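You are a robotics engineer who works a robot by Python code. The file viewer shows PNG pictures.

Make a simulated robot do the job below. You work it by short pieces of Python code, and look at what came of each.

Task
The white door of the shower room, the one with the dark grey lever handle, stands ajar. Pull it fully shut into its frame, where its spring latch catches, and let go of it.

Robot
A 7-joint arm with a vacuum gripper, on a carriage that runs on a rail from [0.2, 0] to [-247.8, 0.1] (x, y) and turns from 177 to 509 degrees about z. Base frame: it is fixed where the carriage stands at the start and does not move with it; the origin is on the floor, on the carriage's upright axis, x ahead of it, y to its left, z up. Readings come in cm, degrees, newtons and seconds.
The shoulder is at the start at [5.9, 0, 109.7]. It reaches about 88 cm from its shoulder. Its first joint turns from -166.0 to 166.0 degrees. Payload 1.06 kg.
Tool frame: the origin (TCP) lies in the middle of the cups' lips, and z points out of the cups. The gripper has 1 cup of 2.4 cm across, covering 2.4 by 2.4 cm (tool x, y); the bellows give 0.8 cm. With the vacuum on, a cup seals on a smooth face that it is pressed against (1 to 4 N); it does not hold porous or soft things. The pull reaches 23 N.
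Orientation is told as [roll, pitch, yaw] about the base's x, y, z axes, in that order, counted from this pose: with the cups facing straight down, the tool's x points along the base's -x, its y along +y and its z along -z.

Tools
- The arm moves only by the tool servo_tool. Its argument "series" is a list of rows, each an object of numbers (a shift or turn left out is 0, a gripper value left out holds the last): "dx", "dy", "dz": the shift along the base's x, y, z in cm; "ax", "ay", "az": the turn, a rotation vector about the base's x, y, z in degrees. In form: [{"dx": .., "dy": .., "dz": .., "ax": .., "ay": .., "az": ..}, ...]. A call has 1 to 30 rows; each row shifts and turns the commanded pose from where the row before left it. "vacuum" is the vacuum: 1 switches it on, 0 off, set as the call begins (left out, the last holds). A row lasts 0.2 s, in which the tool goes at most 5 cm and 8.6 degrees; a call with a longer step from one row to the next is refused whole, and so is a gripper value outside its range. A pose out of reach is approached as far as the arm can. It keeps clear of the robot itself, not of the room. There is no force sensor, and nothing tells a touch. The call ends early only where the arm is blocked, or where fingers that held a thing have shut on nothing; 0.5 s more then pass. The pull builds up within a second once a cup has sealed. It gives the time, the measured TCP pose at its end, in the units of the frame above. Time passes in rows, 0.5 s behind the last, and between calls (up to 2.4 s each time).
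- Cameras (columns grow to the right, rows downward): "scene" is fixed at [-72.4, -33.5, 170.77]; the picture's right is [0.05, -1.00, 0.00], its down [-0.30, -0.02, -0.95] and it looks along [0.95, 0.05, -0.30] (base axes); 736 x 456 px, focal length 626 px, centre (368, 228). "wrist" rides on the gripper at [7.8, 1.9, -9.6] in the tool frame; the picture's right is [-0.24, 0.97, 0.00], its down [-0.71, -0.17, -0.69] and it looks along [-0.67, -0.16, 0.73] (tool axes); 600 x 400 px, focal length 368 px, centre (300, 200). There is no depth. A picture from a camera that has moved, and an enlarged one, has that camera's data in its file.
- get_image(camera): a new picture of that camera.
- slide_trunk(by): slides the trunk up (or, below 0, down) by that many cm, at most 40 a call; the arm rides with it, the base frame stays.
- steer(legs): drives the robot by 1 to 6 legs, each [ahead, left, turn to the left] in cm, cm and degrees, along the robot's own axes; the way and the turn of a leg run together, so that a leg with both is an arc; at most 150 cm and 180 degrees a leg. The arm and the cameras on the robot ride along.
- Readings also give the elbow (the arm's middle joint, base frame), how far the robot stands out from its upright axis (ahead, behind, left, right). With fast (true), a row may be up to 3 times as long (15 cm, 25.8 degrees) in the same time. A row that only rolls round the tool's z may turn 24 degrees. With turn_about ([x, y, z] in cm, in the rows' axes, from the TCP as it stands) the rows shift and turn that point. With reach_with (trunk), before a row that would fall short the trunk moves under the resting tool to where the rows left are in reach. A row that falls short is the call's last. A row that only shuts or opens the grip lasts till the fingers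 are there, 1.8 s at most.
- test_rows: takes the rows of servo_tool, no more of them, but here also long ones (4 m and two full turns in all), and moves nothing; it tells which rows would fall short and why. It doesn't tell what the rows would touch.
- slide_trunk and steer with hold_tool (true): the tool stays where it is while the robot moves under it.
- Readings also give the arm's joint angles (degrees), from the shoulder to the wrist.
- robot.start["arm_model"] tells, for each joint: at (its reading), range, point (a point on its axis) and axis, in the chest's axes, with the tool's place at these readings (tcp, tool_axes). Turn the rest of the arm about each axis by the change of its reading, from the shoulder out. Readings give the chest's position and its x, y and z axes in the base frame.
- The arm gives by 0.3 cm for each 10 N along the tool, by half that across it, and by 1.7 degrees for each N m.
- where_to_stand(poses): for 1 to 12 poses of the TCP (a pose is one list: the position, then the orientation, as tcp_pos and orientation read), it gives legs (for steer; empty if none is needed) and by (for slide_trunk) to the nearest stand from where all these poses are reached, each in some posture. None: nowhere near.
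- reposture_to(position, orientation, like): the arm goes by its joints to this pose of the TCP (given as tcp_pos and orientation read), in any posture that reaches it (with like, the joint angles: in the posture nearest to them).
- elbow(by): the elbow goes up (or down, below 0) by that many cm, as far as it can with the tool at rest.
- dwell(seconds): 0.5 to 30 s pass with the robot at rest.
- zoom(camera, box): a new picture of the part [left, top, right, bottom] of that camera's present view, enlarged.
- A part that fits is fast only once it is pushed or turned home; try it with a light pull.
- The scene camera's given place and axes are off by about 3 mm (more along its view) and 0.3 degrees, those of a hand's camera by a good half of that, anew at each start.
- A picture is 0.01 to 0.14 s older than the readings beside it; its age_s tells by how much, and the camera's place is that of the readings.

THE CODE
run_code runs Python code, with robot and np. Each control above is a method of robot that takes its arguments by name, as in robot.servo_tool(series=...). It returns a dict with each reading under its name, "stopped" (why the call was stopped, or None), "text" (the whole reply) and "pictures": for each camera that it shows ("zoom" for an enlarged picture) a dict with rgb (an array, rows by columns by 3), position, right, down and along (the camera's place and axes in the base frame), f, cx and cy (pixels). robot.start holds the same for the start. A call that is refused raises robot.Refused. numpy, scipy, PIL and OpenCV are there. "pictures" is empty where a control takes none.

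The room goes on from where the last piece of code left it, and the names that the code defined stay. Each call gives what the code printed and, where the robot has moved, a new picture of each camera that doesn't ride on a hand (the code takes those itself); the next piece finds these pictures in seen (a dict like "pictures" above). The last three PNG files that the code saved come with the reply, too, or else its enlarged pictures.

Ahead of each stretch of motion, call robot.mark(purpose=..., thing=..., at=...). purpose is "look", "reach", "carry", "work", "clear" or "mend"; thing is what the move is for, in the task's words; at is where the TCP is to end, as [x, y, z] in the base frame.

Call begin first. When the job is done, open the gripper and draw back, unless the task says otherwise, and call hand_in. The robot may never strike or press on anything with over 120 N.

Request:
begin()

```text
The code runs in /workdir/runs/start0.
t: 0.0
tcp_pos: [31.48, -2.68, 141.07]
orientation: [0.1, 0.0, 0.0]
joint angles: [6.5, -13.6, 0.3, 78.6, 0.1, 115.0, -6.2]
elbow: [2.04, 0.6, 142.7]
trunk travel left (down, up): [-50.4, 8.6]
robot x, y, heading: [-0.15, 0.15, 0.0]
stands out: [36.0, 268.7, 21.8, 21.8]
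chest position: [-0.06, 0.06, 109.6]
chest axes: [[1.0, 0.0, 0.0], [0.0, 1.0, 0.0], [0.0, 0.0, 1.0]]
at 0 s; pictures: scene
```

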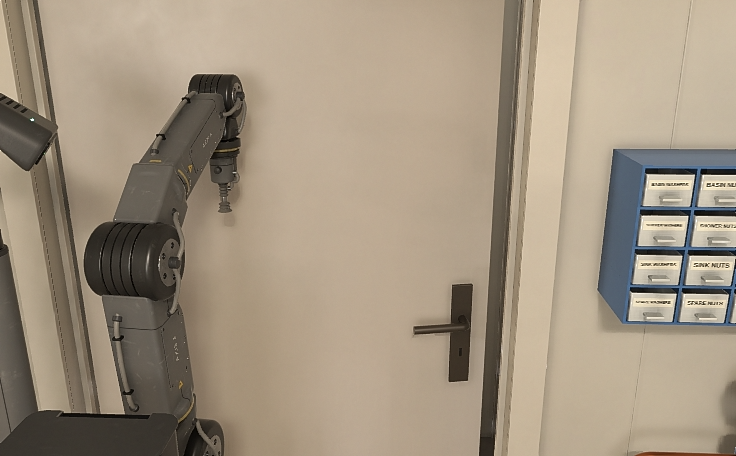

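```python
from PIL import Image
import json
print({k:v for k,v in robot.start.items() if k not in('pictures',)})
s=robot.get_image(camera='scene')
w=robot.get_image(camera='wrist')
for n,r in (('scene',s),('wrist',w)):
    p=r['pictures'][n]
    print({k:v for k,v in p.items() if k!='rgb'})
    Image.fromarray(p['rgb']).resize((p['rgb'].shape[1]*2,p['rgb'].shape[0]*2),Image.LANCZOS).save(n+'0.png')
S0=s['pictures']['scene'];W0=w['pictures']['wrist']
```

```text
{'stopped': None, 'text': 't: 0.0\ntcp_pos: [31.48, -2.68, 141.07]\norientation: [0.1, 0.0, 0.0]\njoint angles: [6.5, -13.6, 0.3, 78.6, 0.1, 115.0, -6.2]\nelbow: [2.04, 0.6, 142.7]\ntrunk travel left (down, up): [-50.4, 8.6]\nrobot x, y, heading: [-0.15, 0.15, 0.0]\nstands out: [36.0, 268.7, 21.8, 21.8]\nchest position: [-0.06, 0.06, 109.6]\nchest axes: [[1.0, 0.0, 0.0], [0.0, 1.0, 0.0], [0.0, 0.0, 1.0]]', 't': 0.0, 'tcp_pos': [31.48, -2.68, 141.07], 'orientation': [0.1, 0.0, 0.0], 'joint angles': [6.5, -13.6, 0.3, 78.6, 0.1, 115.0, -6.2], 'elbow': [2.04, 0.6, 142.7], 'trunk travel left (down, up)': [-50.4, 8.6], 'robot x, y, heading': [-0.15, 0.15, 0.0], 'stands out': [36.0, 268.7, 21.8, 21.8], 'chest position': [-0.06, 0.06, 109.6], 'chest axes': [[1.0, 0.0, 0.0], [0.0, 1.0, 0.0], [0.0, 0.0, 1.0]], 'arm_model': {'at': [6.53, -13.63, 0.27, 78.6, 0.07, 115.03, -6.24], 'range': [[-164.0, 164.0], [-84.0, 118.0], [-147.0, 147.0], [2.0, 147.0], [-164.0, 164.0], [-115.0, 115.0], [-172.0, 172.0]], 'point': [[6.0, 0.0, -16.37], [6.0, 0.0, 0.0], [3.67, 0.27, 9.66], [1.82, 0.5, 33.07], [10.28, -0.42, 41.13], [31.58, -2.75, 51.13], [31.58, -2.75, 44.13]], 'axis': [[0.0, 0.0, -1.0], [0.1137, 0.9935, 0.0], [-0.2341, 0.0268, 0.9718], [0.1092, 0.994, -0.0011], [0.9007, -0.0985, 0.423], [0.1087, 0.9941, 0.0], [0.0, 0.0, -1.0]],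 'slides': [False, False, False, False, False, False, False], 'tcp': [31.58, -2.75, 31.33], 'tool_axes': [[-1.0, -0.0001, 0.0], [-0.0001, 1.0, 0.0], [0.0, 0.0, -1.0]]}}
{'position': array([-72.4 , -33.5 , 170.77]), 'right': array([ 0.0511, -0.9987,  0.    ]), 'down': array([-0.2996, -0.0153, -0.9539]), 'along': array([ 0.9527,  0.0488, -0.3   ]), 'f': 626.4, 'cx': 368.0, 'cy': 228.0, 'age_s': 0.04}
{'position': array([ 23.63,  -0.67, 150.54]), 'right': array([ 0.2351,  0.972 , -0.0013]), 'down': array([ 0.7086, -0.1705,  0.6847]), 'along': array([ 0.6653, -0.1619, -0.7288]), 'f': 368.2, 'cx': 300.0, 'cy': 200.0, 'age_s': 0.044}
at 0 s; pictures: scene0.png, wrist0.png
```

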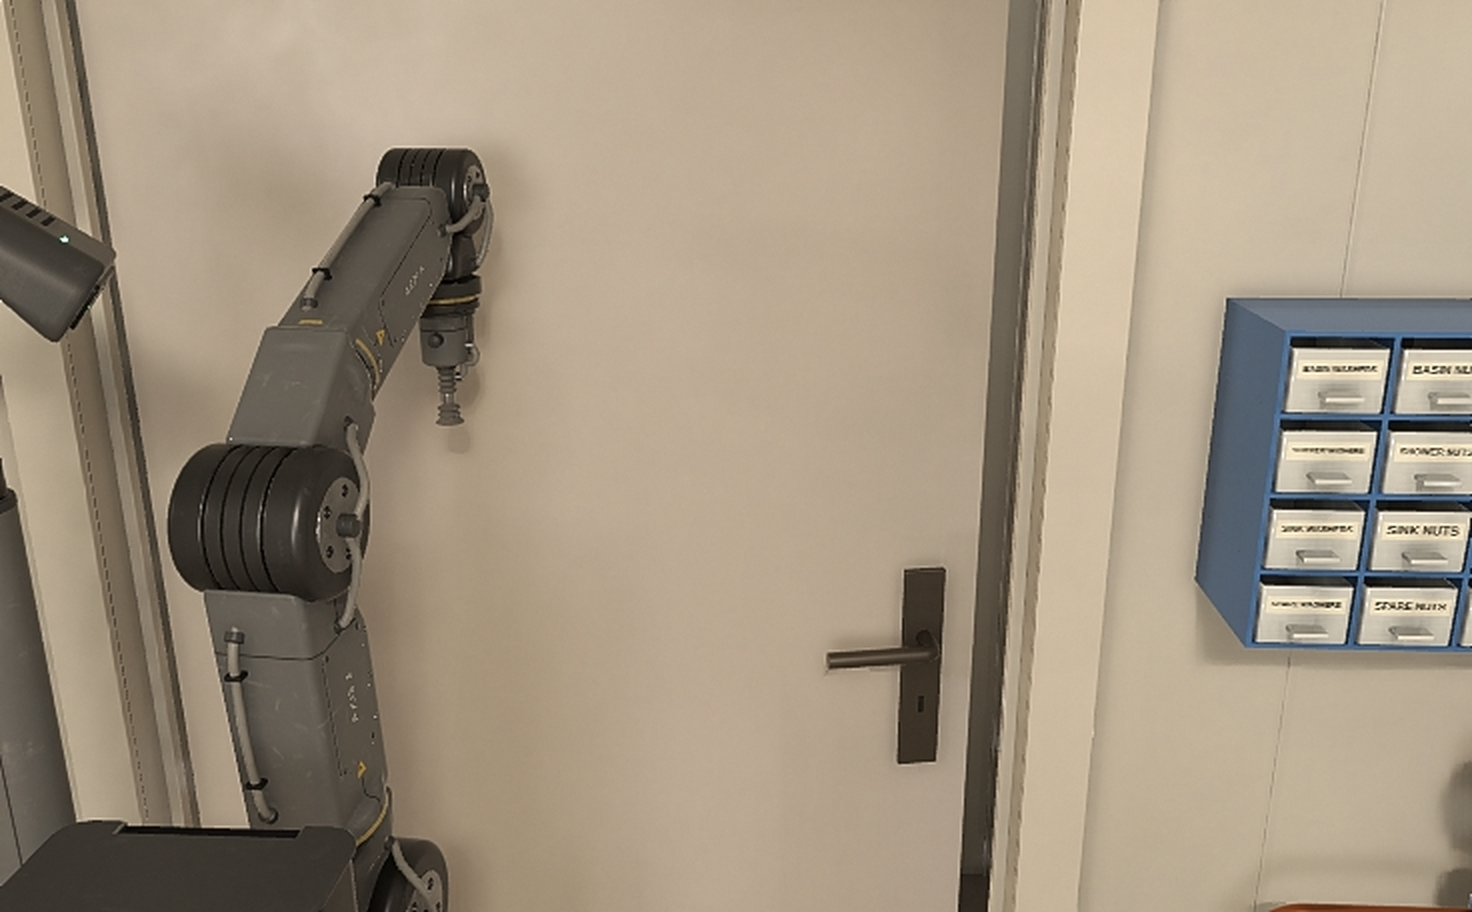

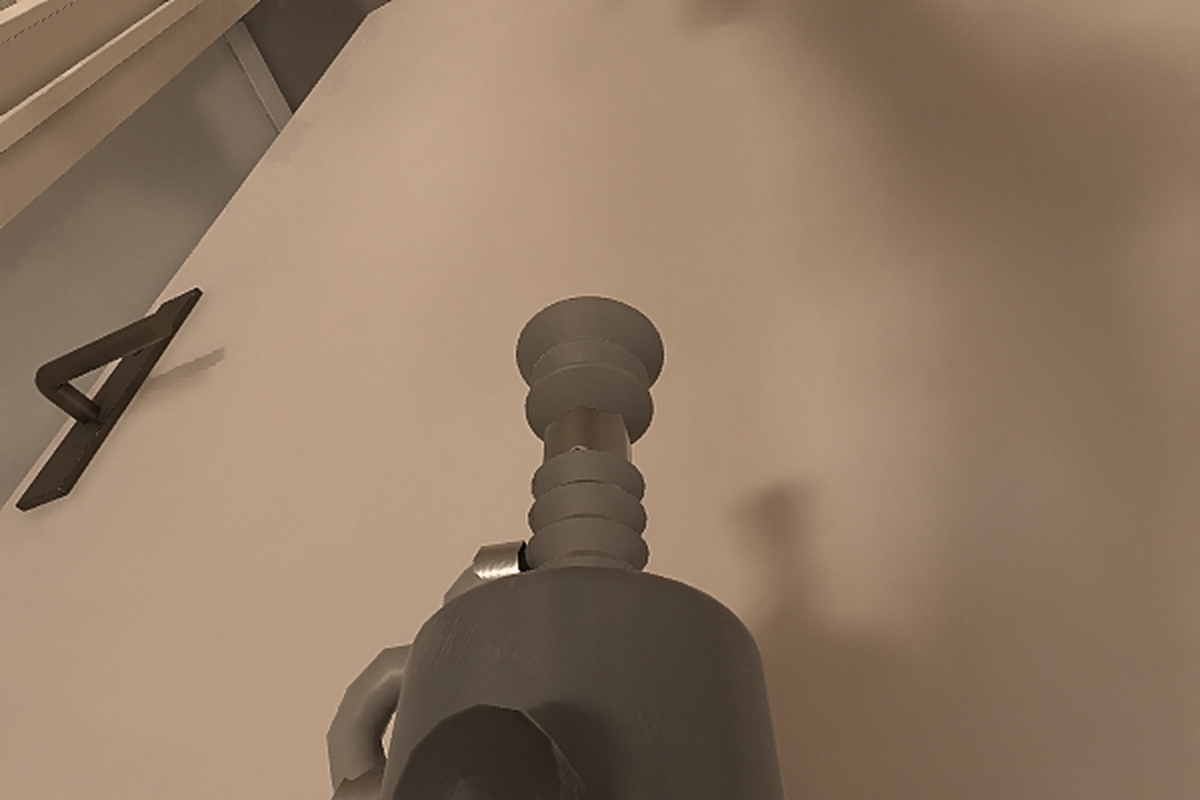

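```python
def Z(cam,box,name):
    r=robot.zoom(camera=cam,box=box); p=r['pictures']['zoom']
    Image.fromarray(p['rgb']).save(name+'.png'); print(name,p['rgb'].shape,{k:v for k,v in p.items() if k!='rgb'})
    return p
za=Z('scene',[390,270,550,400],'za')
zb=Z('wrist',[0,130,150,270],'zb')
zc=Z('wrist',[0,0,220,150],'zc')
```

```text
za (456, 736, 3) {'position': array([-72.4 , -33.5 , 170.77]), 'right': array([ 0.0511, -0.9987,  0.    ]), 'down': array([-0.2996, -0.0153, -0.9539]), 'along': array([ 0.9527,  0.0488, -0.3   ]), 'f': 2197.3, 'cx': 10.2, 'cy': -147.3, 'age_s': 0.04}
zb (400, 600, 3) {'position': array([ 23.63,  -0.67, 150.54]), 'right': array([ 0.2351,  0.972 , -0.0013]), 'down': array([ 0.7086, -0.1705,  0.6847]), 'along': array([ 0.6653, -0.1619, -0.7288]), 'f': 1052.1, 'cx': 857.1, 'cy': 200.0, 'age_s': 0.044}
zc (400, 600, 3) {'position': array([ 23.63,  -0.67, 150.54]), 'right': array([ 0.2351,  0.972 , -0.0013]), 'down': array([ 0.7086, -0.1705,  0.6847]), 'along': array([ 0.6653, -0.1619, -0.7288]), 'f': 981.9, 'cx': 800.0, 'cy': 533.3, 'age_s': 0.044}
at 0 s; pictures: za.png, zb.png, zc.png
```

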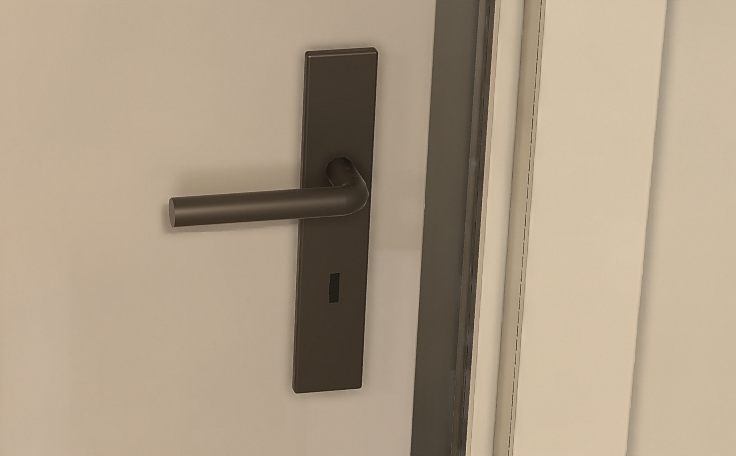

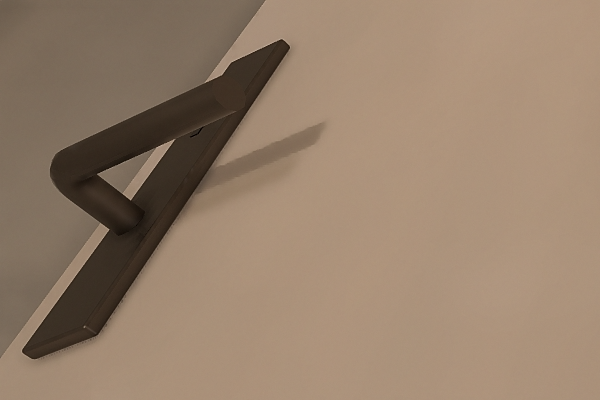

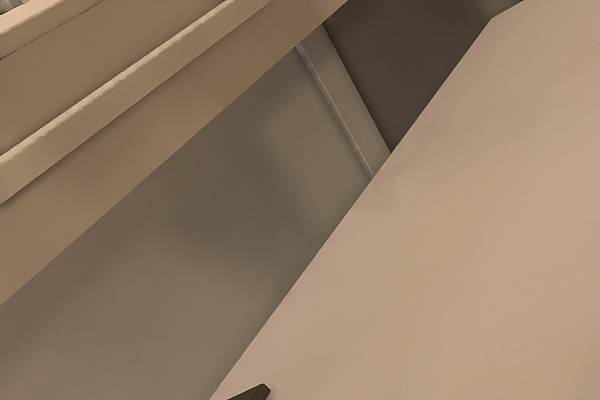

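```python
np.set_printoptions(precision=2,suppress=True)
def ray(p,u,v):
    d=np.array(p['along'])+(u-p['cx'])/p['f']*np.array(p['right'])+(v-p['cy'])/p['f']*np.array(p['down'])
    return np.array(p['position'],float),d/np.linalg.norm(d)
def tri(*rs):
    A=np.zeros((3,3));b=np.zeros(3)
    for o,d in rs:
        M=np.eye(3)-np.outer(d,d);A+=M;b+=M@o
    x=np.linalg.solve(A,b)
    return x,[round(float(np.linalg.norm(np.cross(x-o,d))),2) for o,d in rs]
def proj(p,X):
    d=np.array(X)-np.array(p['position']);z=d@np.array(p['along'])
    return np.array([p['cx']+p['f']*(d@np.array(p['right']))/z,p['cy']+p['f']*(d@np.array(p['down']))/z])
print('TL',tri(ray(za,309,56),ray(zb,86,326)))
print('TR',tri(ray(za,378,52),ray(zb,22,351)))
print('BL',tri(ray(za,296,393),ray(zb,281,39)))
print('BR',tri(ray(za,362,388),ray(zb,232,63)))
print('TL back',tri(ray(za,305,51),ray(zb,97,335)))
print('TR back',tri(ray(za,375,47),ray(zb,33,359)))
print('BL back',tri(ray(za,292,388),ray(zb,290,46)))
print('lever tip',tri(ray(za,172,212),ray(zb,233,93)))
zd=Z('scene',[460,0,600,110],'zd')
ze=Z('scene',[450,350,600,456],'ze')
zf=Z('scene',[0,0,150,100],'zf')
```

```text
TL (array([ 52.45, -45.27, 118.57]), [0.19, 0.19])
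TR (array([ 53.26, -49.55, 118.6 ]), [0.17, 0.17])
BL (array([ 52.21, -45.28,  95.32]), [0.27, 0.27])
BR (array([ 53.18, -49.58,  95.21]), [0.28, 0.28])
TL back (array([ 53.03, -45.08, 118.67]), [0.18, 0.18])
TR back (array([ 53.86, -49.43, 118.67]), [0.18, 0.18])
BL back (array([ 52.83, -45.07,  95.3 ]), [0.27, 0.27])
lever tip (array([ 46.43, -36.91, 110.82]), [0.27, 0.27])
zd (456, 736, 3) {'position': array([-72.4 , -33.5 , 170.77]), 'right': array([ 0.05, -1.  ,  0.  ]), 'down': array([-0.3 , -0.02, -0.95]), 'along': array([ 0.95,  0.05, -0.3 ]), 'f': 2596.8, 'cx': -303.6, 'cy': 945.2, 'age_s': 0.04}
ze (456, 736, 3) {'position': array([-72.4 , -33.5 , 170.77]), 'right': array([ 0.05, -1.  ,  0.  ]), 'down': array([-0.3 , -0.02, -0.95]), 'along': array([ 0.95,  0.05, -0.3 ]), 'f': 2694.8, 'cx': -307.4, 'cy': -524.8, 'age_s': 0.04}
zf (456, 736, 3) {'position': array([-72.4 , -33.5 , 170.77]), 'right': array([ 0.05, -1.  ,  0.  ]), 'down': array([-0.3 , -0.02, -0.95]), 'along': array([ 0.95,  0.05, -0.3 ]), 'f': 2856.5, 'cx': 1678.1, 'cy': 1039.7, 'age_s': 0.04}
at 0 s; pictures: zd.png, ze.png, zf.png
```

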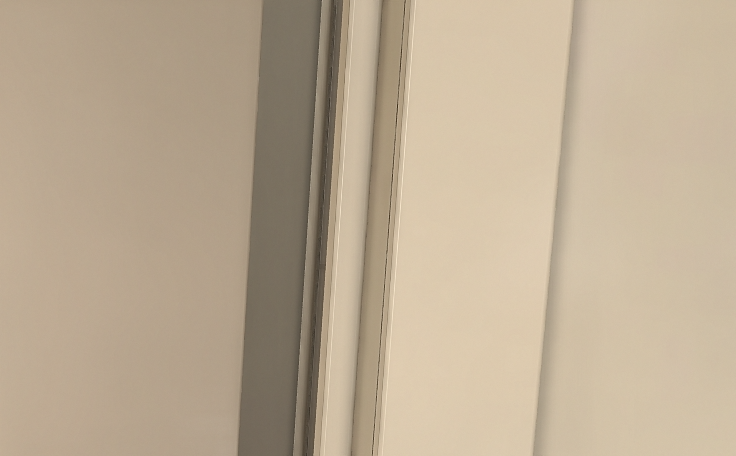

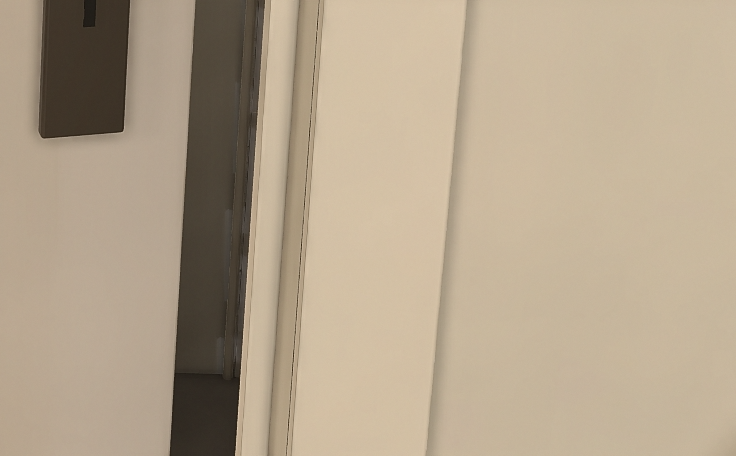

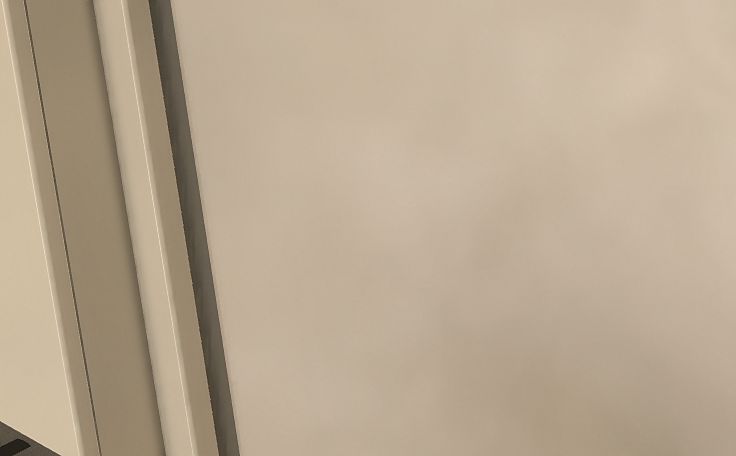

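```python
zg=Z('wrist',[0,0,120,120],'zg')
zh=Z('wrist',[130,0,230,67],'zh')
zi=Z('scene',[590,135,736,335],'zi')
def az(p,u,v):
    o,d=ray(p,u,v); return np.degrees(np.arctan2(d[1],d[0]))
for n,pts in dict(dooredge=[(zd,262,0),(zd,238,455),(ze,195,0),(ze,170,455),(za,436,0),(za,411,455)],
   jambback=[(zd,320,0),(zd,294,455),(ze,247,0)],
   seal=[(zd,332,0),(zd,305,455)],
   stopback=[(zd,343,0),(zd,314,455),(ze,265,0),(ze,236,455)],
   stopfront=[(zd,351,0),(zd,322,455),(ze,272,0),(ze,243,455)],
   stopinner=[(zd,383,0),(zd,353,455),(ze,299,0),(ze,269,455)],
   dashed=[(zd,405,0),(zd,372,455),(ze,319,0),(ze,286,455)],
   archfront=[(zd,413,0),(zd,381,455)],
   archouter=[(zd,573,0),(zd,533,455)],
   left_door=[(zf,171,0),(zf,240,455)],left_stopback=[(zf,149,0),(zf,219,455)],left_stopfront=[(zf,121,0),(zf,193,455)],left_stopinner=[(zf,92,0),(zf,165,455)],left_dashed=[(zf,24,0),(zf,101,455)],left_archfront=[(zf,2,0),(zf,81,455)],
   w_door=[(zc,491,18),(zc,209,399),(zb,265,0),(zb,0,357)],w_jambback=[(zc,347,0),(zc,0,304)],
   ).items():
    print(n,[round(az(*q),2) for q in pts])
```

```text
zg (400, 600, 3) {'position': array([ 23.63,  -0.67, 150.54]), 'right': array([ 0.24,  0.97, -0.  ]), 'down': array([ 0.71, -0.17,  0.68]), 'along': array([ 0.67, -0.16, -0.73]), 'f': 1227.4, 'cx': 1000.0, 'cy': 666.7, 'age_s': 0.044}
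zh (400, 600, 3) {'position': array([ 23.63,  -0.67, 150.54]), 'right': array([ 0.24,  0.97, -0.  ]), 'down': array([ 0.71, -0.17,  0.68]), 'along': array([ 0.67, -0.16, -0.73]), 'f': 2198.3, 'cx': 1016.4, 'cy': 1194.0, 'age_s': 0.044}
zi (456, 736, 3) {'position': array([-72.4 , -33.5 , 170.77]), 'right': array([ 0.05, -1.  ,  0.  ]), 'down': array([-0.3 , -0.02, -0.95]), 'along': array([ 0.95,  0.05, -0.3 ]), 'f': 1428.2, 'cx': -103.0, 'cy': 212.0, 'age_s': 0.04}
dooredge [np.float64(-8.65), np.float64(-8.73), np.float64(-8.83), np.float64(-8.91), np.float64(-8.79), np.float64(-8.89)]
jambback [np.float64(-9.8), np.float64(-9.9), np.float64(-10.01)]
seal [np.float64(-10.03), np.float64(-10.13)]
stopback [np.float64(-10.25), np.float64(-10.31), np.float64(-10.41), np.float64(-10.49)]
stopfront [np.float64(-10.41), np.float64(-10.48), np.float64(-10.57), np.float64(-10.66)]
stopinner [np.float64(-11.03), np.float64(-11.12), np.float64(-11.17), np.float64(-11.27)]
dashed [np.float64(-11.46), np.float64(-11.51), np.float64(-11.62), np.float64(-11.68)]
archfront [np.float64(-11.62), np.float64(-11.69)]
archouter [np.float64(-14.68), np.float64(-14.75)]
left_door [np.float64(29.32), np.float64(29.31)]
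left_stopback [np.float64(29.66), np.float64(29.64)]
left_stopfront [np.float64(30.08), np.float64(30.05)]
left_stopinner [np.float64(30.51), np.float64(30.48)]
left_dashed [np.float64(31.51), np.float64(31.47)]
left_archfront [np.float64(31.83), np.float64(31.77)]
w_door [np.float64(-59.88), np.float64(-59.46), np.float64(-59.51), np.float64(-59.38)]
w_jambback [np.float64(-71.63), np.float64(-71.36)]
at 0 s; pictures: zg.png, zh.png, zi.png
```

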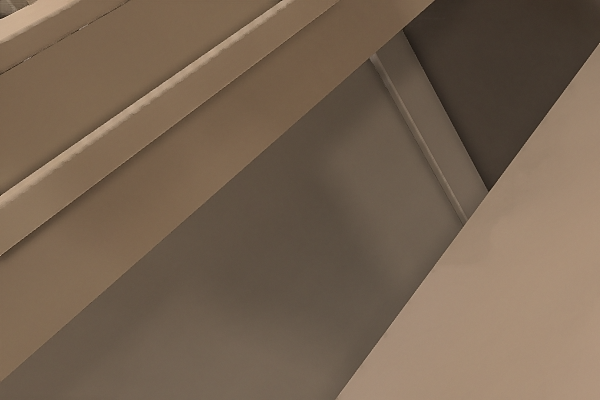

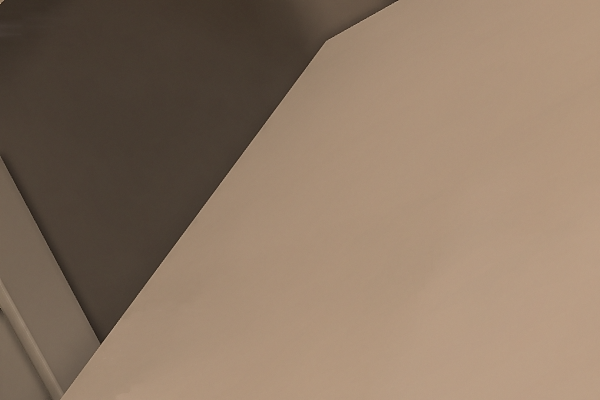

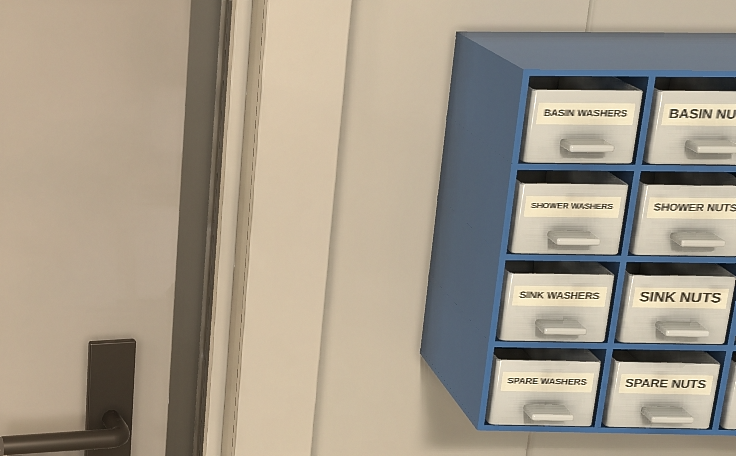

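```python
def isect(o1,a1,o2,a2):
    d1=np.array([np.cos(np.radians(a1)),np.sin(np.radians(a1))]);d2=np.array([np.cos(np.radians(a2)),np.sin(np.radians(a2))])
    t=np.linalg.solve(np.c_[d1,-d2],np.array(o2[:2])-np.array(o1[:2]));return np.array(o1[:2])+t[0]*d1
def onz(p,u,v,z):
    o,d=ray(p,u,v);return o+d*(z-o[2])/d[2]
wa={}
for n,pts in dict(jambback=[(zg,434,0),(zg,0,381)],stopback=[(zg,340,0),(zg,0,256)],stopfront=[(zg,293,0),(zg,0,207)],stopinner=[(zg,283,0),(zg,0,194)],dashed=[(zg,131,0),(zg,0,74)],archfront=[(zg,80,0),(zg,0,42)]).items():
    wa[n]=[round(float(az(*q)),2) for q in pts];print(n,wa[n])
so,wo=S0['position'],W0['position']
print('door edge',isect(so,-8.83,wo,-59.45))
for n,a in dict(jambback=-10.0,stopback=-10.41,stopfront=-10.57,stopinner=-11.17,dashed=-11.6,archfront=-11.77).items():
    print(n,isect(so,a,wo,wa[n][1]))
a=onz(zh,327,40,0.8);b=onz(zh,398,0,0.8);print(a,b,np.degrees(np.arctan2(a[0]-b[0],b[1]-a[1])))
# wall direction from the blue cabinet's horizontal edges
for e in (((457,32),(735,33)),((525,70),(735,70)),((478,431),(735,437))):
    a=onz(zi,*e[0],130);b=onz(zi,*e[1],130);print(a,b,np.degrees(np.arctan2(b[0]-a[0],a[1]-b[1])))
for e in (((175,197.5),(330,187)),((177,227),(330,216))):
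    a=onz(za,*e[0],110.8);b=onz(za,*e[1],110.8);print('lever',a,b,np.degrees(np.arctan2(b[0]-a[0],a[1]-b[1])))
for a in (29.31,29.65,30.06,30.5,31.5,31.8): print(a,[isect(so,a,[x,0],90) for x in (28,33,36,37)])
```

```text
jambback [-71.62, -71.33]
stopback [-75.42, -75.22]
stopfront [-77.02, -76.82]
stopinner [-77.34, -77.26]
dashed [-81.44, -81.41]
archfront [-82.56, -82.57]
door edge [ 54.66 -53.24]
jambback [ 41.51 -53.59]
stopback [ 37.62 -53.71]
stopfront [ 36.06 -53.74]
stopinner [ 35.89 -54.88]
dashed [ 31.82 -54.89]
archfront [ 30.71 -54.99]
[ 53.86 -52.59   0.8 ] [ 52.79 -47.31   0.8 ] 11.391800921740996
[ 156.76 -110.8   130.  ] [ 158.11 -154.44  130.  ] 1.7742097222205317
[ 127.31 -110.77  130.  ] [ 128.8  -139.95  130.  ] 2.9290711134334426
[ 12.34 -66.37 130.  ] [ 12.3  -82.36 130.  ] -0.12739735646328257
lever [ 48.89 -37.3  110.8 ] [ 50.81 -46.82 110.8 ] 11.405582999083864
lever [ 45.02 -37.34 110.8 ] [ 46.91 -46.48 110.8 ] 11.668002419079517
29.31 [array([28.  , 22.86]), array([33.  , 25.67]), array([36.  , 27.36]), array([37.  , 27.92])]
29.65 [array([28.  , 23.65]), array([33. , 26.5]), array([36. , 28.2]), array([37.  , 28.77])]
30.06 [array([28.  , 24.61]), array([33. , 27.5]), array([36.  , 29.24]), array([37.  , 29.81])]
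30.5 [array([28.  , 25.64]), array([33.  , 28.59]), array([36.  , 30.35]), array([37.  , 30.94])]
31.5 [array([28.  , 28.03]), array([33.  , 31.09]), array([36.  , 32.93]), array([37.  , 33.54])]
31.8 [array([28.  , 28.75]), array([33.  , 31.85]), array([36.  , 33.71]), array([37.  , 34.33])]
at 0 s; pictures: none, as the robot has not moved
```

```python
from scipy.spatial.transform import Rotation as Rot, Slerp
RD=np.diag([-1.,1,-1])
def Rof(o): return Rot.from_euler('xyz',o,degrees=True).as_matrix()@RD
def Oof(R): return Rot.from_matrix(R@RD.T).as_euler('xyz',degrees=True)
def rows_from(P,Rs):
    out=[]
    for i in range(1,len(P)):
        d=P[i]-P[i-1];a=Rot.from_matrix(Rs[i]@Rs[i-1].T).as_rotvec(degrees=True)
        out.append(dict(zip(('dx','dy','dz','ax','ay','az'),map(float,np.r_[d,a]))))
    return out
def prof(N,ramp=4):
    v=np.array([min(1,(i+.7)/ramp,(N-i-.3)/ramp) for i in range(N)]);return np.r_[0,np.cumsum(v)/v.sum()]
th=np.radians(11.4);n=np.array([np.cos(th),np.sin(th),0]);t=np.array([-np.sin(th),np.cos(th),0])
E=np.array([54.66,-53.24,127.])
C=E+12*t
R1=np.c_[t,np.cross(n,t),n]
p0=np.array(robot.start['tcp_pos']);R0=Rof(robot.start['orientation'])
p1=C-4*n
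ss=prof(19)
sl=Slerp([0,1],Rot.from_matrix([R0,R1]))
P=[p0+(p1-p0)*s for s in ss];Rs=[sl(min(s,1)).as_matrix() for s in ss]
for p,R in zip(P,Rs):
    wv=p-19.8*R[:,2];cam=p+R@np.array([7.8,1.9,-9.6])
    print(p,wv,cam,'door clr',round((E-p)@n,1),round((E-wv)@n,1))
rows=rows_from(P,Rs)
print(rows[9]);print(C,Oof(R1))
print(robot.test_rows(series=rows)['text'])
zj=Z('scene',[160,60,290,225],'zj')
```

```text
[ 31.48  -2.68 141.07] [ 31.48  -2.71 160.87] [ 23.68  -0.8  150.67] door clr 12.7 12.7
[ 31.67  -3.13 140.91] [ 31.43  -3.45 160.71] [ 23.78  -1.29 150.45] door clr 12.6 12.9
[ 32.14  -4.22 140.52] [ 31.3   -5.24 160.28] [ 24.02  -2.49 149.89] door clr 12.4 13.4
[ 32.88  -5.96 139.91] [ 31.05  -8.03 159.51] [ 24.41  -4.36 148.98] door clr 12.0 14.2
[ 33.89  -8.34 139.06] [ 30.65 -11.76 158.29] [ 24.96  -6.87 147.7 ] door clr 11.5 15.3
[ 34.99 -10.91 138.15] [ 30.16 -15.64 156.76] [ 25.57  -9.52 146.27] door clr 10.9 16.6
[ 36.09 -13.48 137.23] [ 29.64 -19.36 155.01] [ 26.23 -12.08 144.81] door clr 10.3 17.8
[ 37.18 -16.05 136.32] [ 29.11 -22.88 153.06] [ 26.92 -14.57 143.33] door clr 9.8 19.0
[ 38.28 -18.62 135.41] [ 28.59 -26.2  150.92] [ 27.66 -16.99 141.82] door clr 9.2 20.2
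[ 39.38 -21.19 134.49] [ 28.13 -29.29 148.63] [ 28.45 -19.33 140.31] door clr 8.6 21.3
[ 40.47 -23.76 133.58] [ 27.73 -32.16 146.19] [ 29.31 -21.6  138.81] door clr 8.1 22.2
[ 41.57 -26.33 132.66] [ 27.43 -34.8  143.64] [ 30.23 -23.81 137.32] door clr 7.5 23.0
[ 42.66 -28.9  131.75] [ 27.25 -37.2  141.  ] [ 31.21 -25.96 135.85] door clr 6.9 23.7
[ 43.76 -31.47 130.84] [ 27.21 -39.37 138.31] [ 32.26 -28.07 134.41] door clr 6.4 24.2
[ 44.86 -34.04 129.92] [ 27.33 -41.32 135.58] [ 33.38 -30.12 133.01] door clr 5.8 24.4
[ 45.95 -36.61 129.01] [ 27.63 -43.05 132.85] [ 34.57 -32.15 131.66] door clr 5.2 24.5
[ 46.97 -38.99 128.16] [ 28.07 -44.47 130.36] [ 35.73 -33.99 130.46] door clr 4.7 24.3
[ 47.71 -40.73 127.55] [ 28.5  -45.41 128.56] [ 36.61 -35.33 129.62] door clr 4.3 24.1
[ 48.18 -41.82 127.16] [ 28.82 -45.96 127.45] [ 37.18 -36.17 129.11] door clr 4.1 23.9
[ 48.37 -42.27 127.  ] [ 28.96 -46.18 127.  ] [ 37.41 -36.52 128.9 ] door clr 4.0 23.8
{'dx': 1.0965602088937345, 'dy': -2.5706087835101172, 'dz': -0.9136363636363853, 'ax': 4.81939719242783, 'ay': -3.9446308952561924, 'az': -3.9515215899606946}
[ 52.29 -41.48 127.  ] [ 90.    0.  -78.6]
every row is in reach
zj (456, 736, 3) {'position': array([-72.4 , -33.5 , 170.77]), 'right': array([ 0.05, -1.  ,  0.  ]), 'down': array([-0.3 , -0.02, -0.95]), 'along': array([ 0.95,  0.05, -0.3 ]), 'f': 1731.2, 'cx': 763.2, 'cy': 464.3, 'age_s': 0.04}
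at 0 s; pictures: scene, zj.png
```

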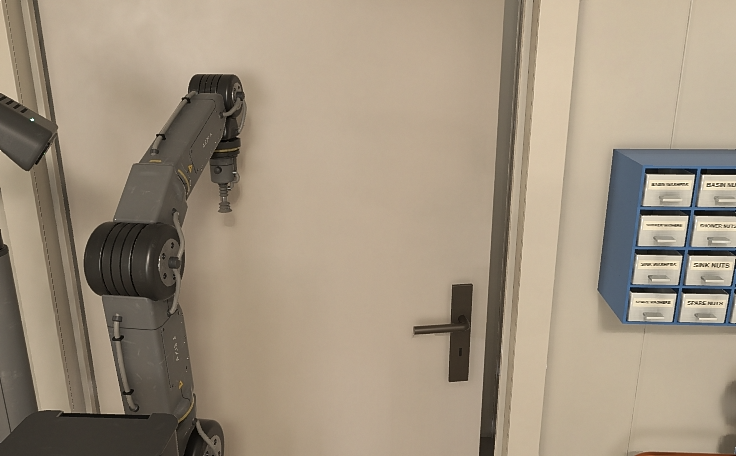

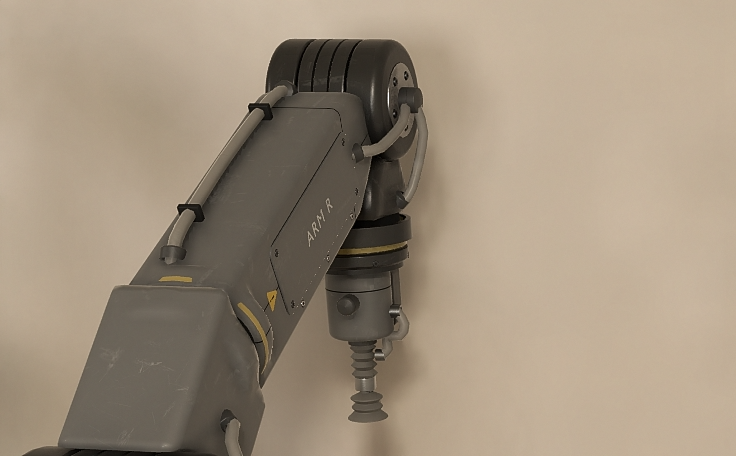

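```python
H=np.array([41.9,30.1,127.])
def swing(p,R,deg):
    Q=Rot.from_euler('z',deg,degrees=True).as_matrix();return H+Q@(p-H),Q@R
pc,Rc=swing(C,R1,-12.2)
print(pc)
tr=robot.test_rows(series=rows+rows_from([p1,C+2*n,pc,pc+np.array([-12,2,0])],[R1,R1,Rc,Rc]))['text'];print(tr)
if tr.strip()=='every row is in reach':
    robot.mark(purpose='reach',thing='white door of the shower room',at=[float(x) for x in C])
    r=robot.servo_tool(series=rows);print(r['text'])
    W1=robot.get_image(camera='wrist')['pictures']['wrist']
    Image.fromarray(W1['rgb']).resize((1200,800),Image.LANCZOS).save('w1.png')
    print({k:v for k,v in W1.items() if k!='rgb'})
```

```text
[ 36.93 -42.06 127.  ]
every row is in reach
t: 4.2
tcp_pos: [48.12, -42.29, 126.95]
orientation: [89.9, -0.1, -78.5]
joint angles: [41.6, 30.0, -30.7, 86.5, 107.2, 86.7, -22.3]
elbow: [19.0, -14.14, 136.71]
joints allow a turn about the tool's z of: [190.0, -150.0]
trunk travel left (down, up): [-50.4, 8.6]
robot x, y, heading: [-0.15, 0.15, 0.0]
stands out: [48.5, 268.7, 21.8, 52.0]
chest position: [-0.06, 0.05, 109.6]
chest axes: [[1.0, 0.0, 0.0], [0.0, 1.0, 0.0001], [0.0, -0.0001, 1.0]]
{'position': array([ 37.36, -36.53, 128.9 ]), 'right': array([ 0.05, -0.23,  0.97]), 'down': array([-0.53, -0.83, -0.17]), 'along': array([ 0.85, -0.51, -0.16]), 'f': 368.2, 'cx': 300.0, 'cy': 200.0, 'age_s': 0.047}
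at 4 s; pictures: scene, w1.png
```

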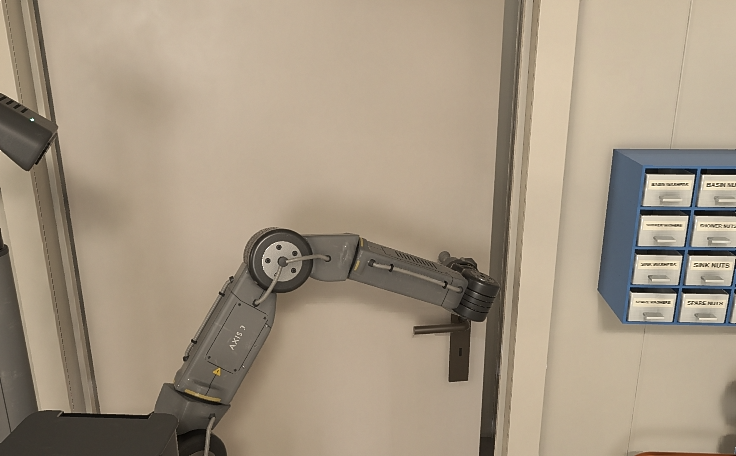

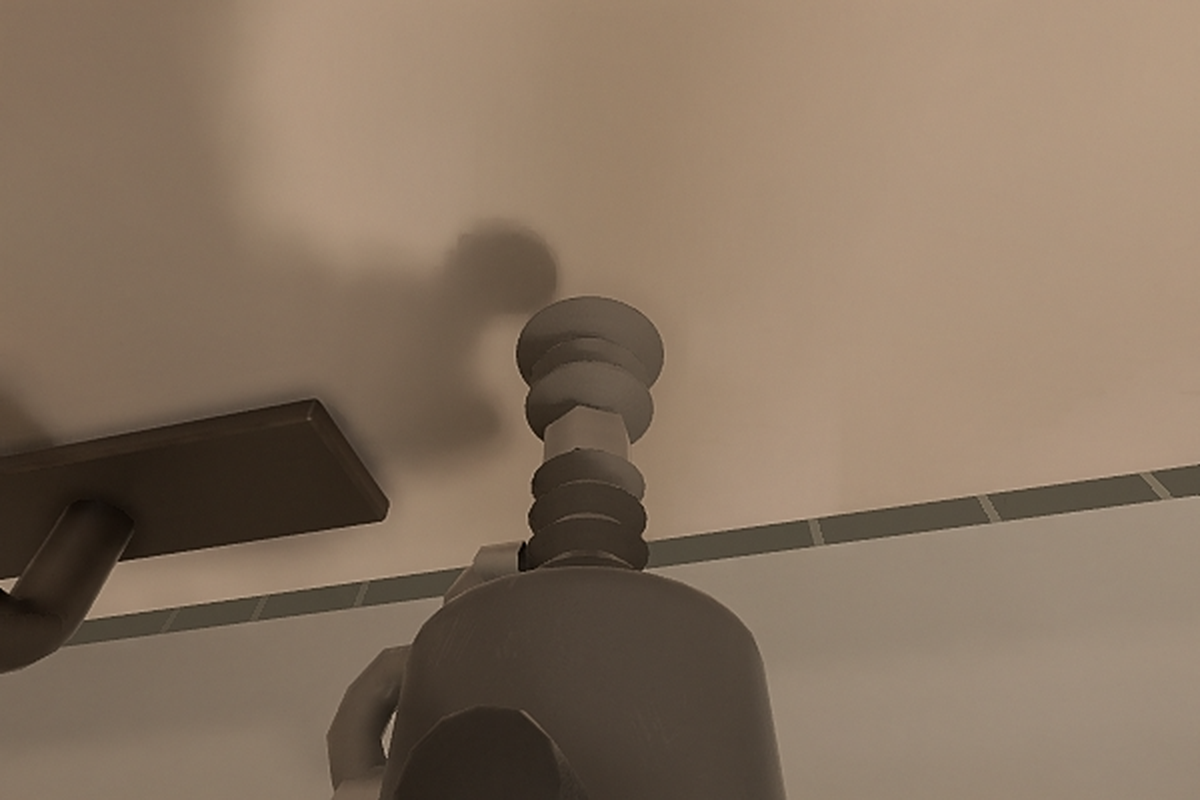

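```python
zk=Z('wrist',[110,180,230,280],'zk')
for nm,a,b,c in (('TL',(309,56),(86,326),(309,415)),('TR',(378,52),(22,351),(383,520)),('TLb',(305,51),(97,335),(318,399)),('TRb',(375,47),(33,359),(390,502))):
    x,e=tri(ray(za,*a),ray(zb,*b),ray(W1,c[0]/2,c[1]/2));x2,e2=tri(ray(za,*a),ray(W1,c[0]/2,c[1]/2));x3,e3=tri(ray(zb,*b),ray(W1,c[0]/2,c[1]/2))
    print(nm,x,e,[(round(float((q-np.array(r['tcp_pos']))@n),2)) for q in (x,x2,x3)])
print([az(W1,*q) for q in ((599,232.5),(326,269.5),(43,310))])
print(isect(so,-8.8,W1['position'],az(W1,326,269.5)))
```

```text
zk (400, 600, 3) {'position': array([ 37.36, -36.53, 128.9 ]), 'right': array([ 0.05, -0.23,  0.97]), 'down': array([-0.53, -0.83, -0.17]), 'along': array([ 0.85, -0.51, -0.16]), 'f': 1472.9, 'cx': 820.0, 'cy': 80.0, 'age_s': 0.047}
TL [ 52.53 -45.06 118.59] [0.32, 0.24, 0.39] [3.78, 5.03, 3.18]
TR [ 53.45 -49.42 118.55] [0.25, 0.26, 0.36] [3.81, 4.69, 3.05]
TLb [ 53.09 -44.88 118.69] [0.29, 0.21, 0.34] [4.36, 5.53, 3.84]
TRb [ 54.05 -49.28 118.63] [0.27, 0.28, 0.38] [4.43, 5.43, 3.63]
[np.float64(-42.45783738715207), np.float64(-42.285418333300576), np.float64(-42.4222845893206)]
[ 55.86 -53.36]
at 4 s; pictures: zk.png
```

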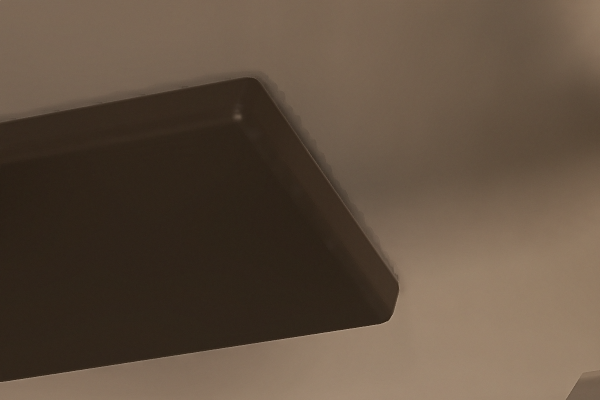

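```python
za2=Z('scene',[390,270,550,400],'za2')
import cv2
def shift(a,b,box):
    l,t_,r_,b_=box
    g=lambda p:cv2.cvtColor(p['rgb'],cv2.COLOR_RGB2GRAY).astype(np.float32)[t_:b_,l:r_]
    return cv2.phaseCorrelate(g(a),g(b),cv2.createHanningWindow((r_-l,b_-t_),cv2.CV_32F))
print(shift(za,za2,(260,250,400,420)),shift(za,za2,(130,180,230,250)),shift(za,za2,(470,280,700,450)))
```

```text
za2 (456, 736, 3) {'position': array([-72.4 , -33.5 , 170.77]), 'right': array([ 0.05, -1.  ,  0.  ]), 'down': array([-0.3 , -0.02, -0.95]), 'along': array([ 0.95,  0.05, -0.3 ]), 'f': 2197.3, 'cx': 10.2, 'cy': -147.3, 'age_s': 0.043}
((-0.008040791634527977, -0.021570514632571758), 0.9746361335118612) ((0.09626286885625035, -0.019112058758196326), 0.9943976900312635) ((0.009002024312408707, 0.06787455298805867), 0.6367130007567229)
at 4 s; pictures: za2.png
```

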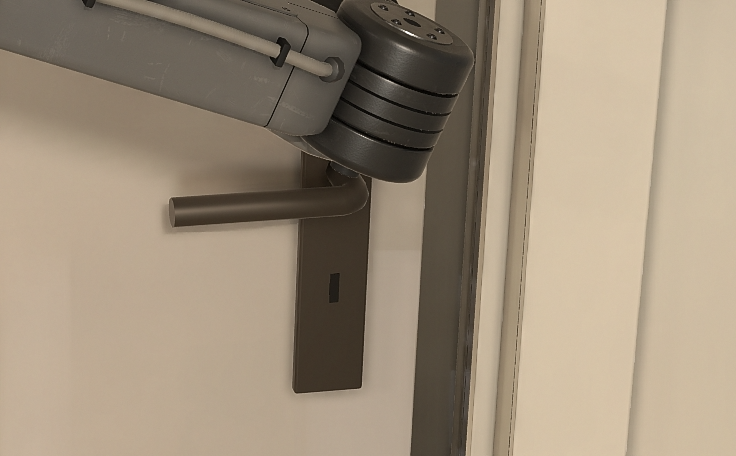

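```python
p=np.array(r['tcp_pos'])
steps=[0.9,1.2,1.0,0.9,0.8,0.7]
robot.mark(purpose='reach',thing='white door of the shower room',at=[float(x) for x in p+sum(steps)*n])
rows=[dict(dx=float(s*n[0]),dy=float(s*n[1]),vacuum=1) for s in steps]
r=robot.servo_tool(series=rows);print(r['text'])
W2=robot.get_image(camera='wrist')['pictures']['wrist']
Image.fromarray(W2['rgb']).resize((1200,800),Image.LANCZOS).save('w2.png')
za3=Z('scene',[390,270,550,400],'za3')
print(shift(za,za3,(260,250,400,420)),shift(za,za3,(130,180,230,250)))
```

```text
Traceback (most recent call last):
  File "code10", line 6, in <module>
    r=robot.servo_tool(series=rows);print(r['text'])
Refused: a row must be an object with the names that the interface gives
at 4 s; pictures: none, as the robot has not moved
```

```python
rows=[dict(dx=float(s*n[0]),dy=float(s*n[1])) for s in steps]
r=robot.servo_tool(series=rows,vacuum=1);print(r['text'])
W2=robot.get_image(camera='wrist')['pictures']['wrist']
Image.fromarray(W2['rgb']).resize((1200,800),Image.LANCZOS).save('w2.png')
za3=Z('scene',[390,270,550,400],'za3')
print(shift(za,za3,(260,250,400,420)),shift(za,za3,(130,180,230,250)))
```

```text
t: 5.7
tcp_pos: [53.9, -41.28, 127.05]
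orientation: [90.0, -0.2, -78.2]
joint angles: [38.4, 32.8, -28.1, 81.4, 109.3, 80.7, -20.7]
elbow: [20.81, -14.27, 135.64]
joints allow a turn about the tool's z of: [190.0, -150.0]
trunk travel left (down, up): [-50.4, 8.6]
robot x, y, heading: [-0.15, 0.15, 0.0]
stands out: [54.3, 268.7, 21.8, 50.9]
chest position: [-0.04, 0.06, 109.61]
chest axes: [[1.0, 0.0001, -0.0001], [-0.0001, 1.0, 0.0], [0.0001, 0.0, 1.0]]
za3 (456, 736, 3) {'position': array([-72.4 , -33.5 , 170.77]), 'right': array([ 0.05, -1.  ,  0.  ]), 'down': array([-0.3 , -0.02, -0.95]), 'along': array([ 0.95,  0.05, -0.3 ]), 'f': 2197.3, 'cx': 10.2, 'cy': -147.3, 'age_s': 0.043}
((-6.234938991389228, -13.878699742074687), 0.8961121291290095) ((-1.9761745388107457, -10.932923859703294), 0.7688016600079006)
at 6 s; pictures: scene, w2.png, za3.png
```

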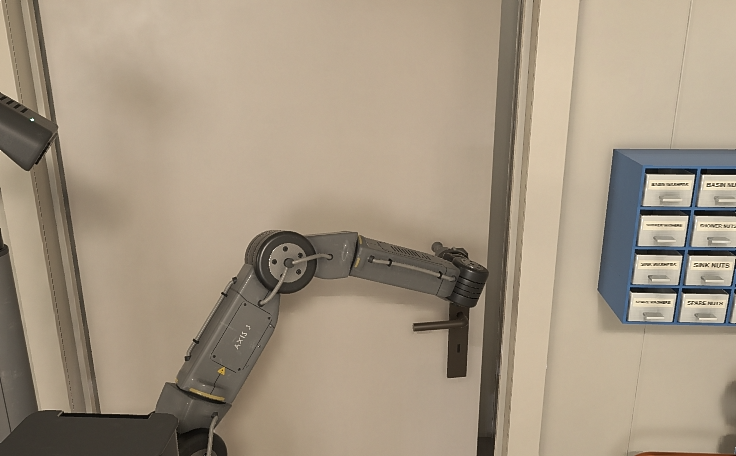

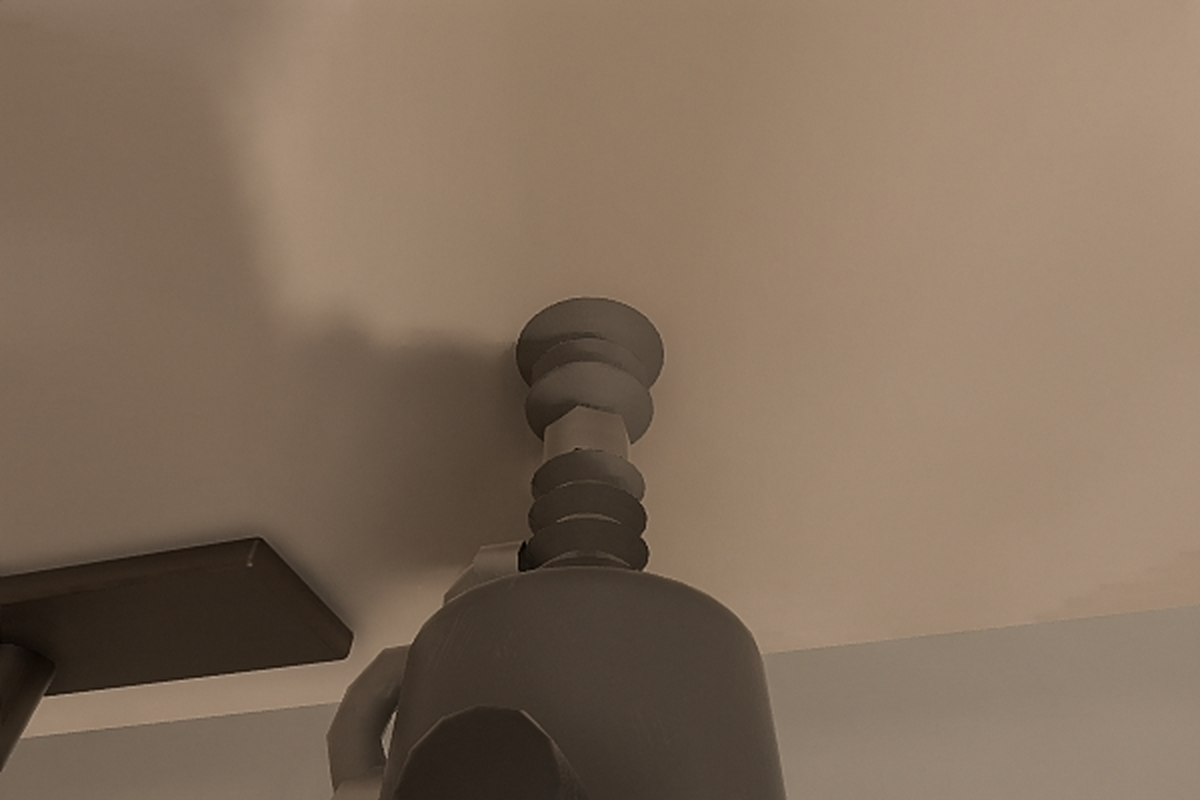

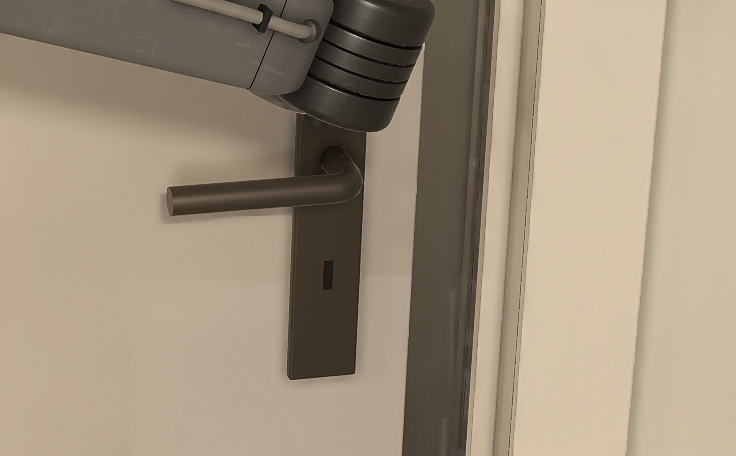

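```python
print(list(r.keys()))
zl=Z('wrist',[230,130,360,290],'zl')
za4=Z('scene',[390,270,550,400],'za4')
print(shift(za3,za4,(260,250,400,420)))
rr=robot.get_image(camera='wrist');W3=rr['pictures']['wrist'];print(rr['text'])
print(shift(W2,W3,(60,250,190,345)),shift(W1,W3,(265,140,325,185)),shift(W1,W2,(265,140,325,185)))
Image.fromarray(W3['rgb']).resize((1200,800),Image.LANCZOS).save('w3.png')
```

```text
['stopped', 'text', 't', 'tcp_pos', 'orientation', 'joint angles', 'elbow', "joints allow a turn about the tool's z of", 'trunk travel left (down, up)', 'robot x, y, heading', 'stands out', 'chest position', 'chest axes', 'pictures']
zl (400, 600, 3) {'position': array([ 43.06, -35.42, 128.9 ]), 'right': array([ 0.05, -0.23,  0.97]), 'down': array([-0.52, -0.83, -0.17]), 'along': array([ 0.85, -0.5 , -0.16]), 'f': 920.5, 'cx': 312.5, 'cy': 175.0, 'age_s': 0.048}
za4 (456, 736, 3) {'position': array([-72.4 , -33.5 , 170.77]), 'right': array([ 0.05, -1.  ,  0.  ]), 'down': array([-0.3 , -0.02, -0.95]), 'along': array([ 0.95,  0.05, -0.3 ]), 'f': 2197.3, 'cx': 10.2, 'cy': -147.3, 'age_s': 0.043}
((0.009599797820882827, -0.007713573581696664), 0.9972155697551774)
taken
((0.5091711194406372, 0.021296010389747266), 0.9881818170900698) ((-0.017001098620308852, 0.48907811096719556), 0.8681753914444534) ((-0.08929416347061547, 0.4795887405709429), 0.8535545649351897)
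at 6 s; pictures: zl.png, za4.png, w3.png
```

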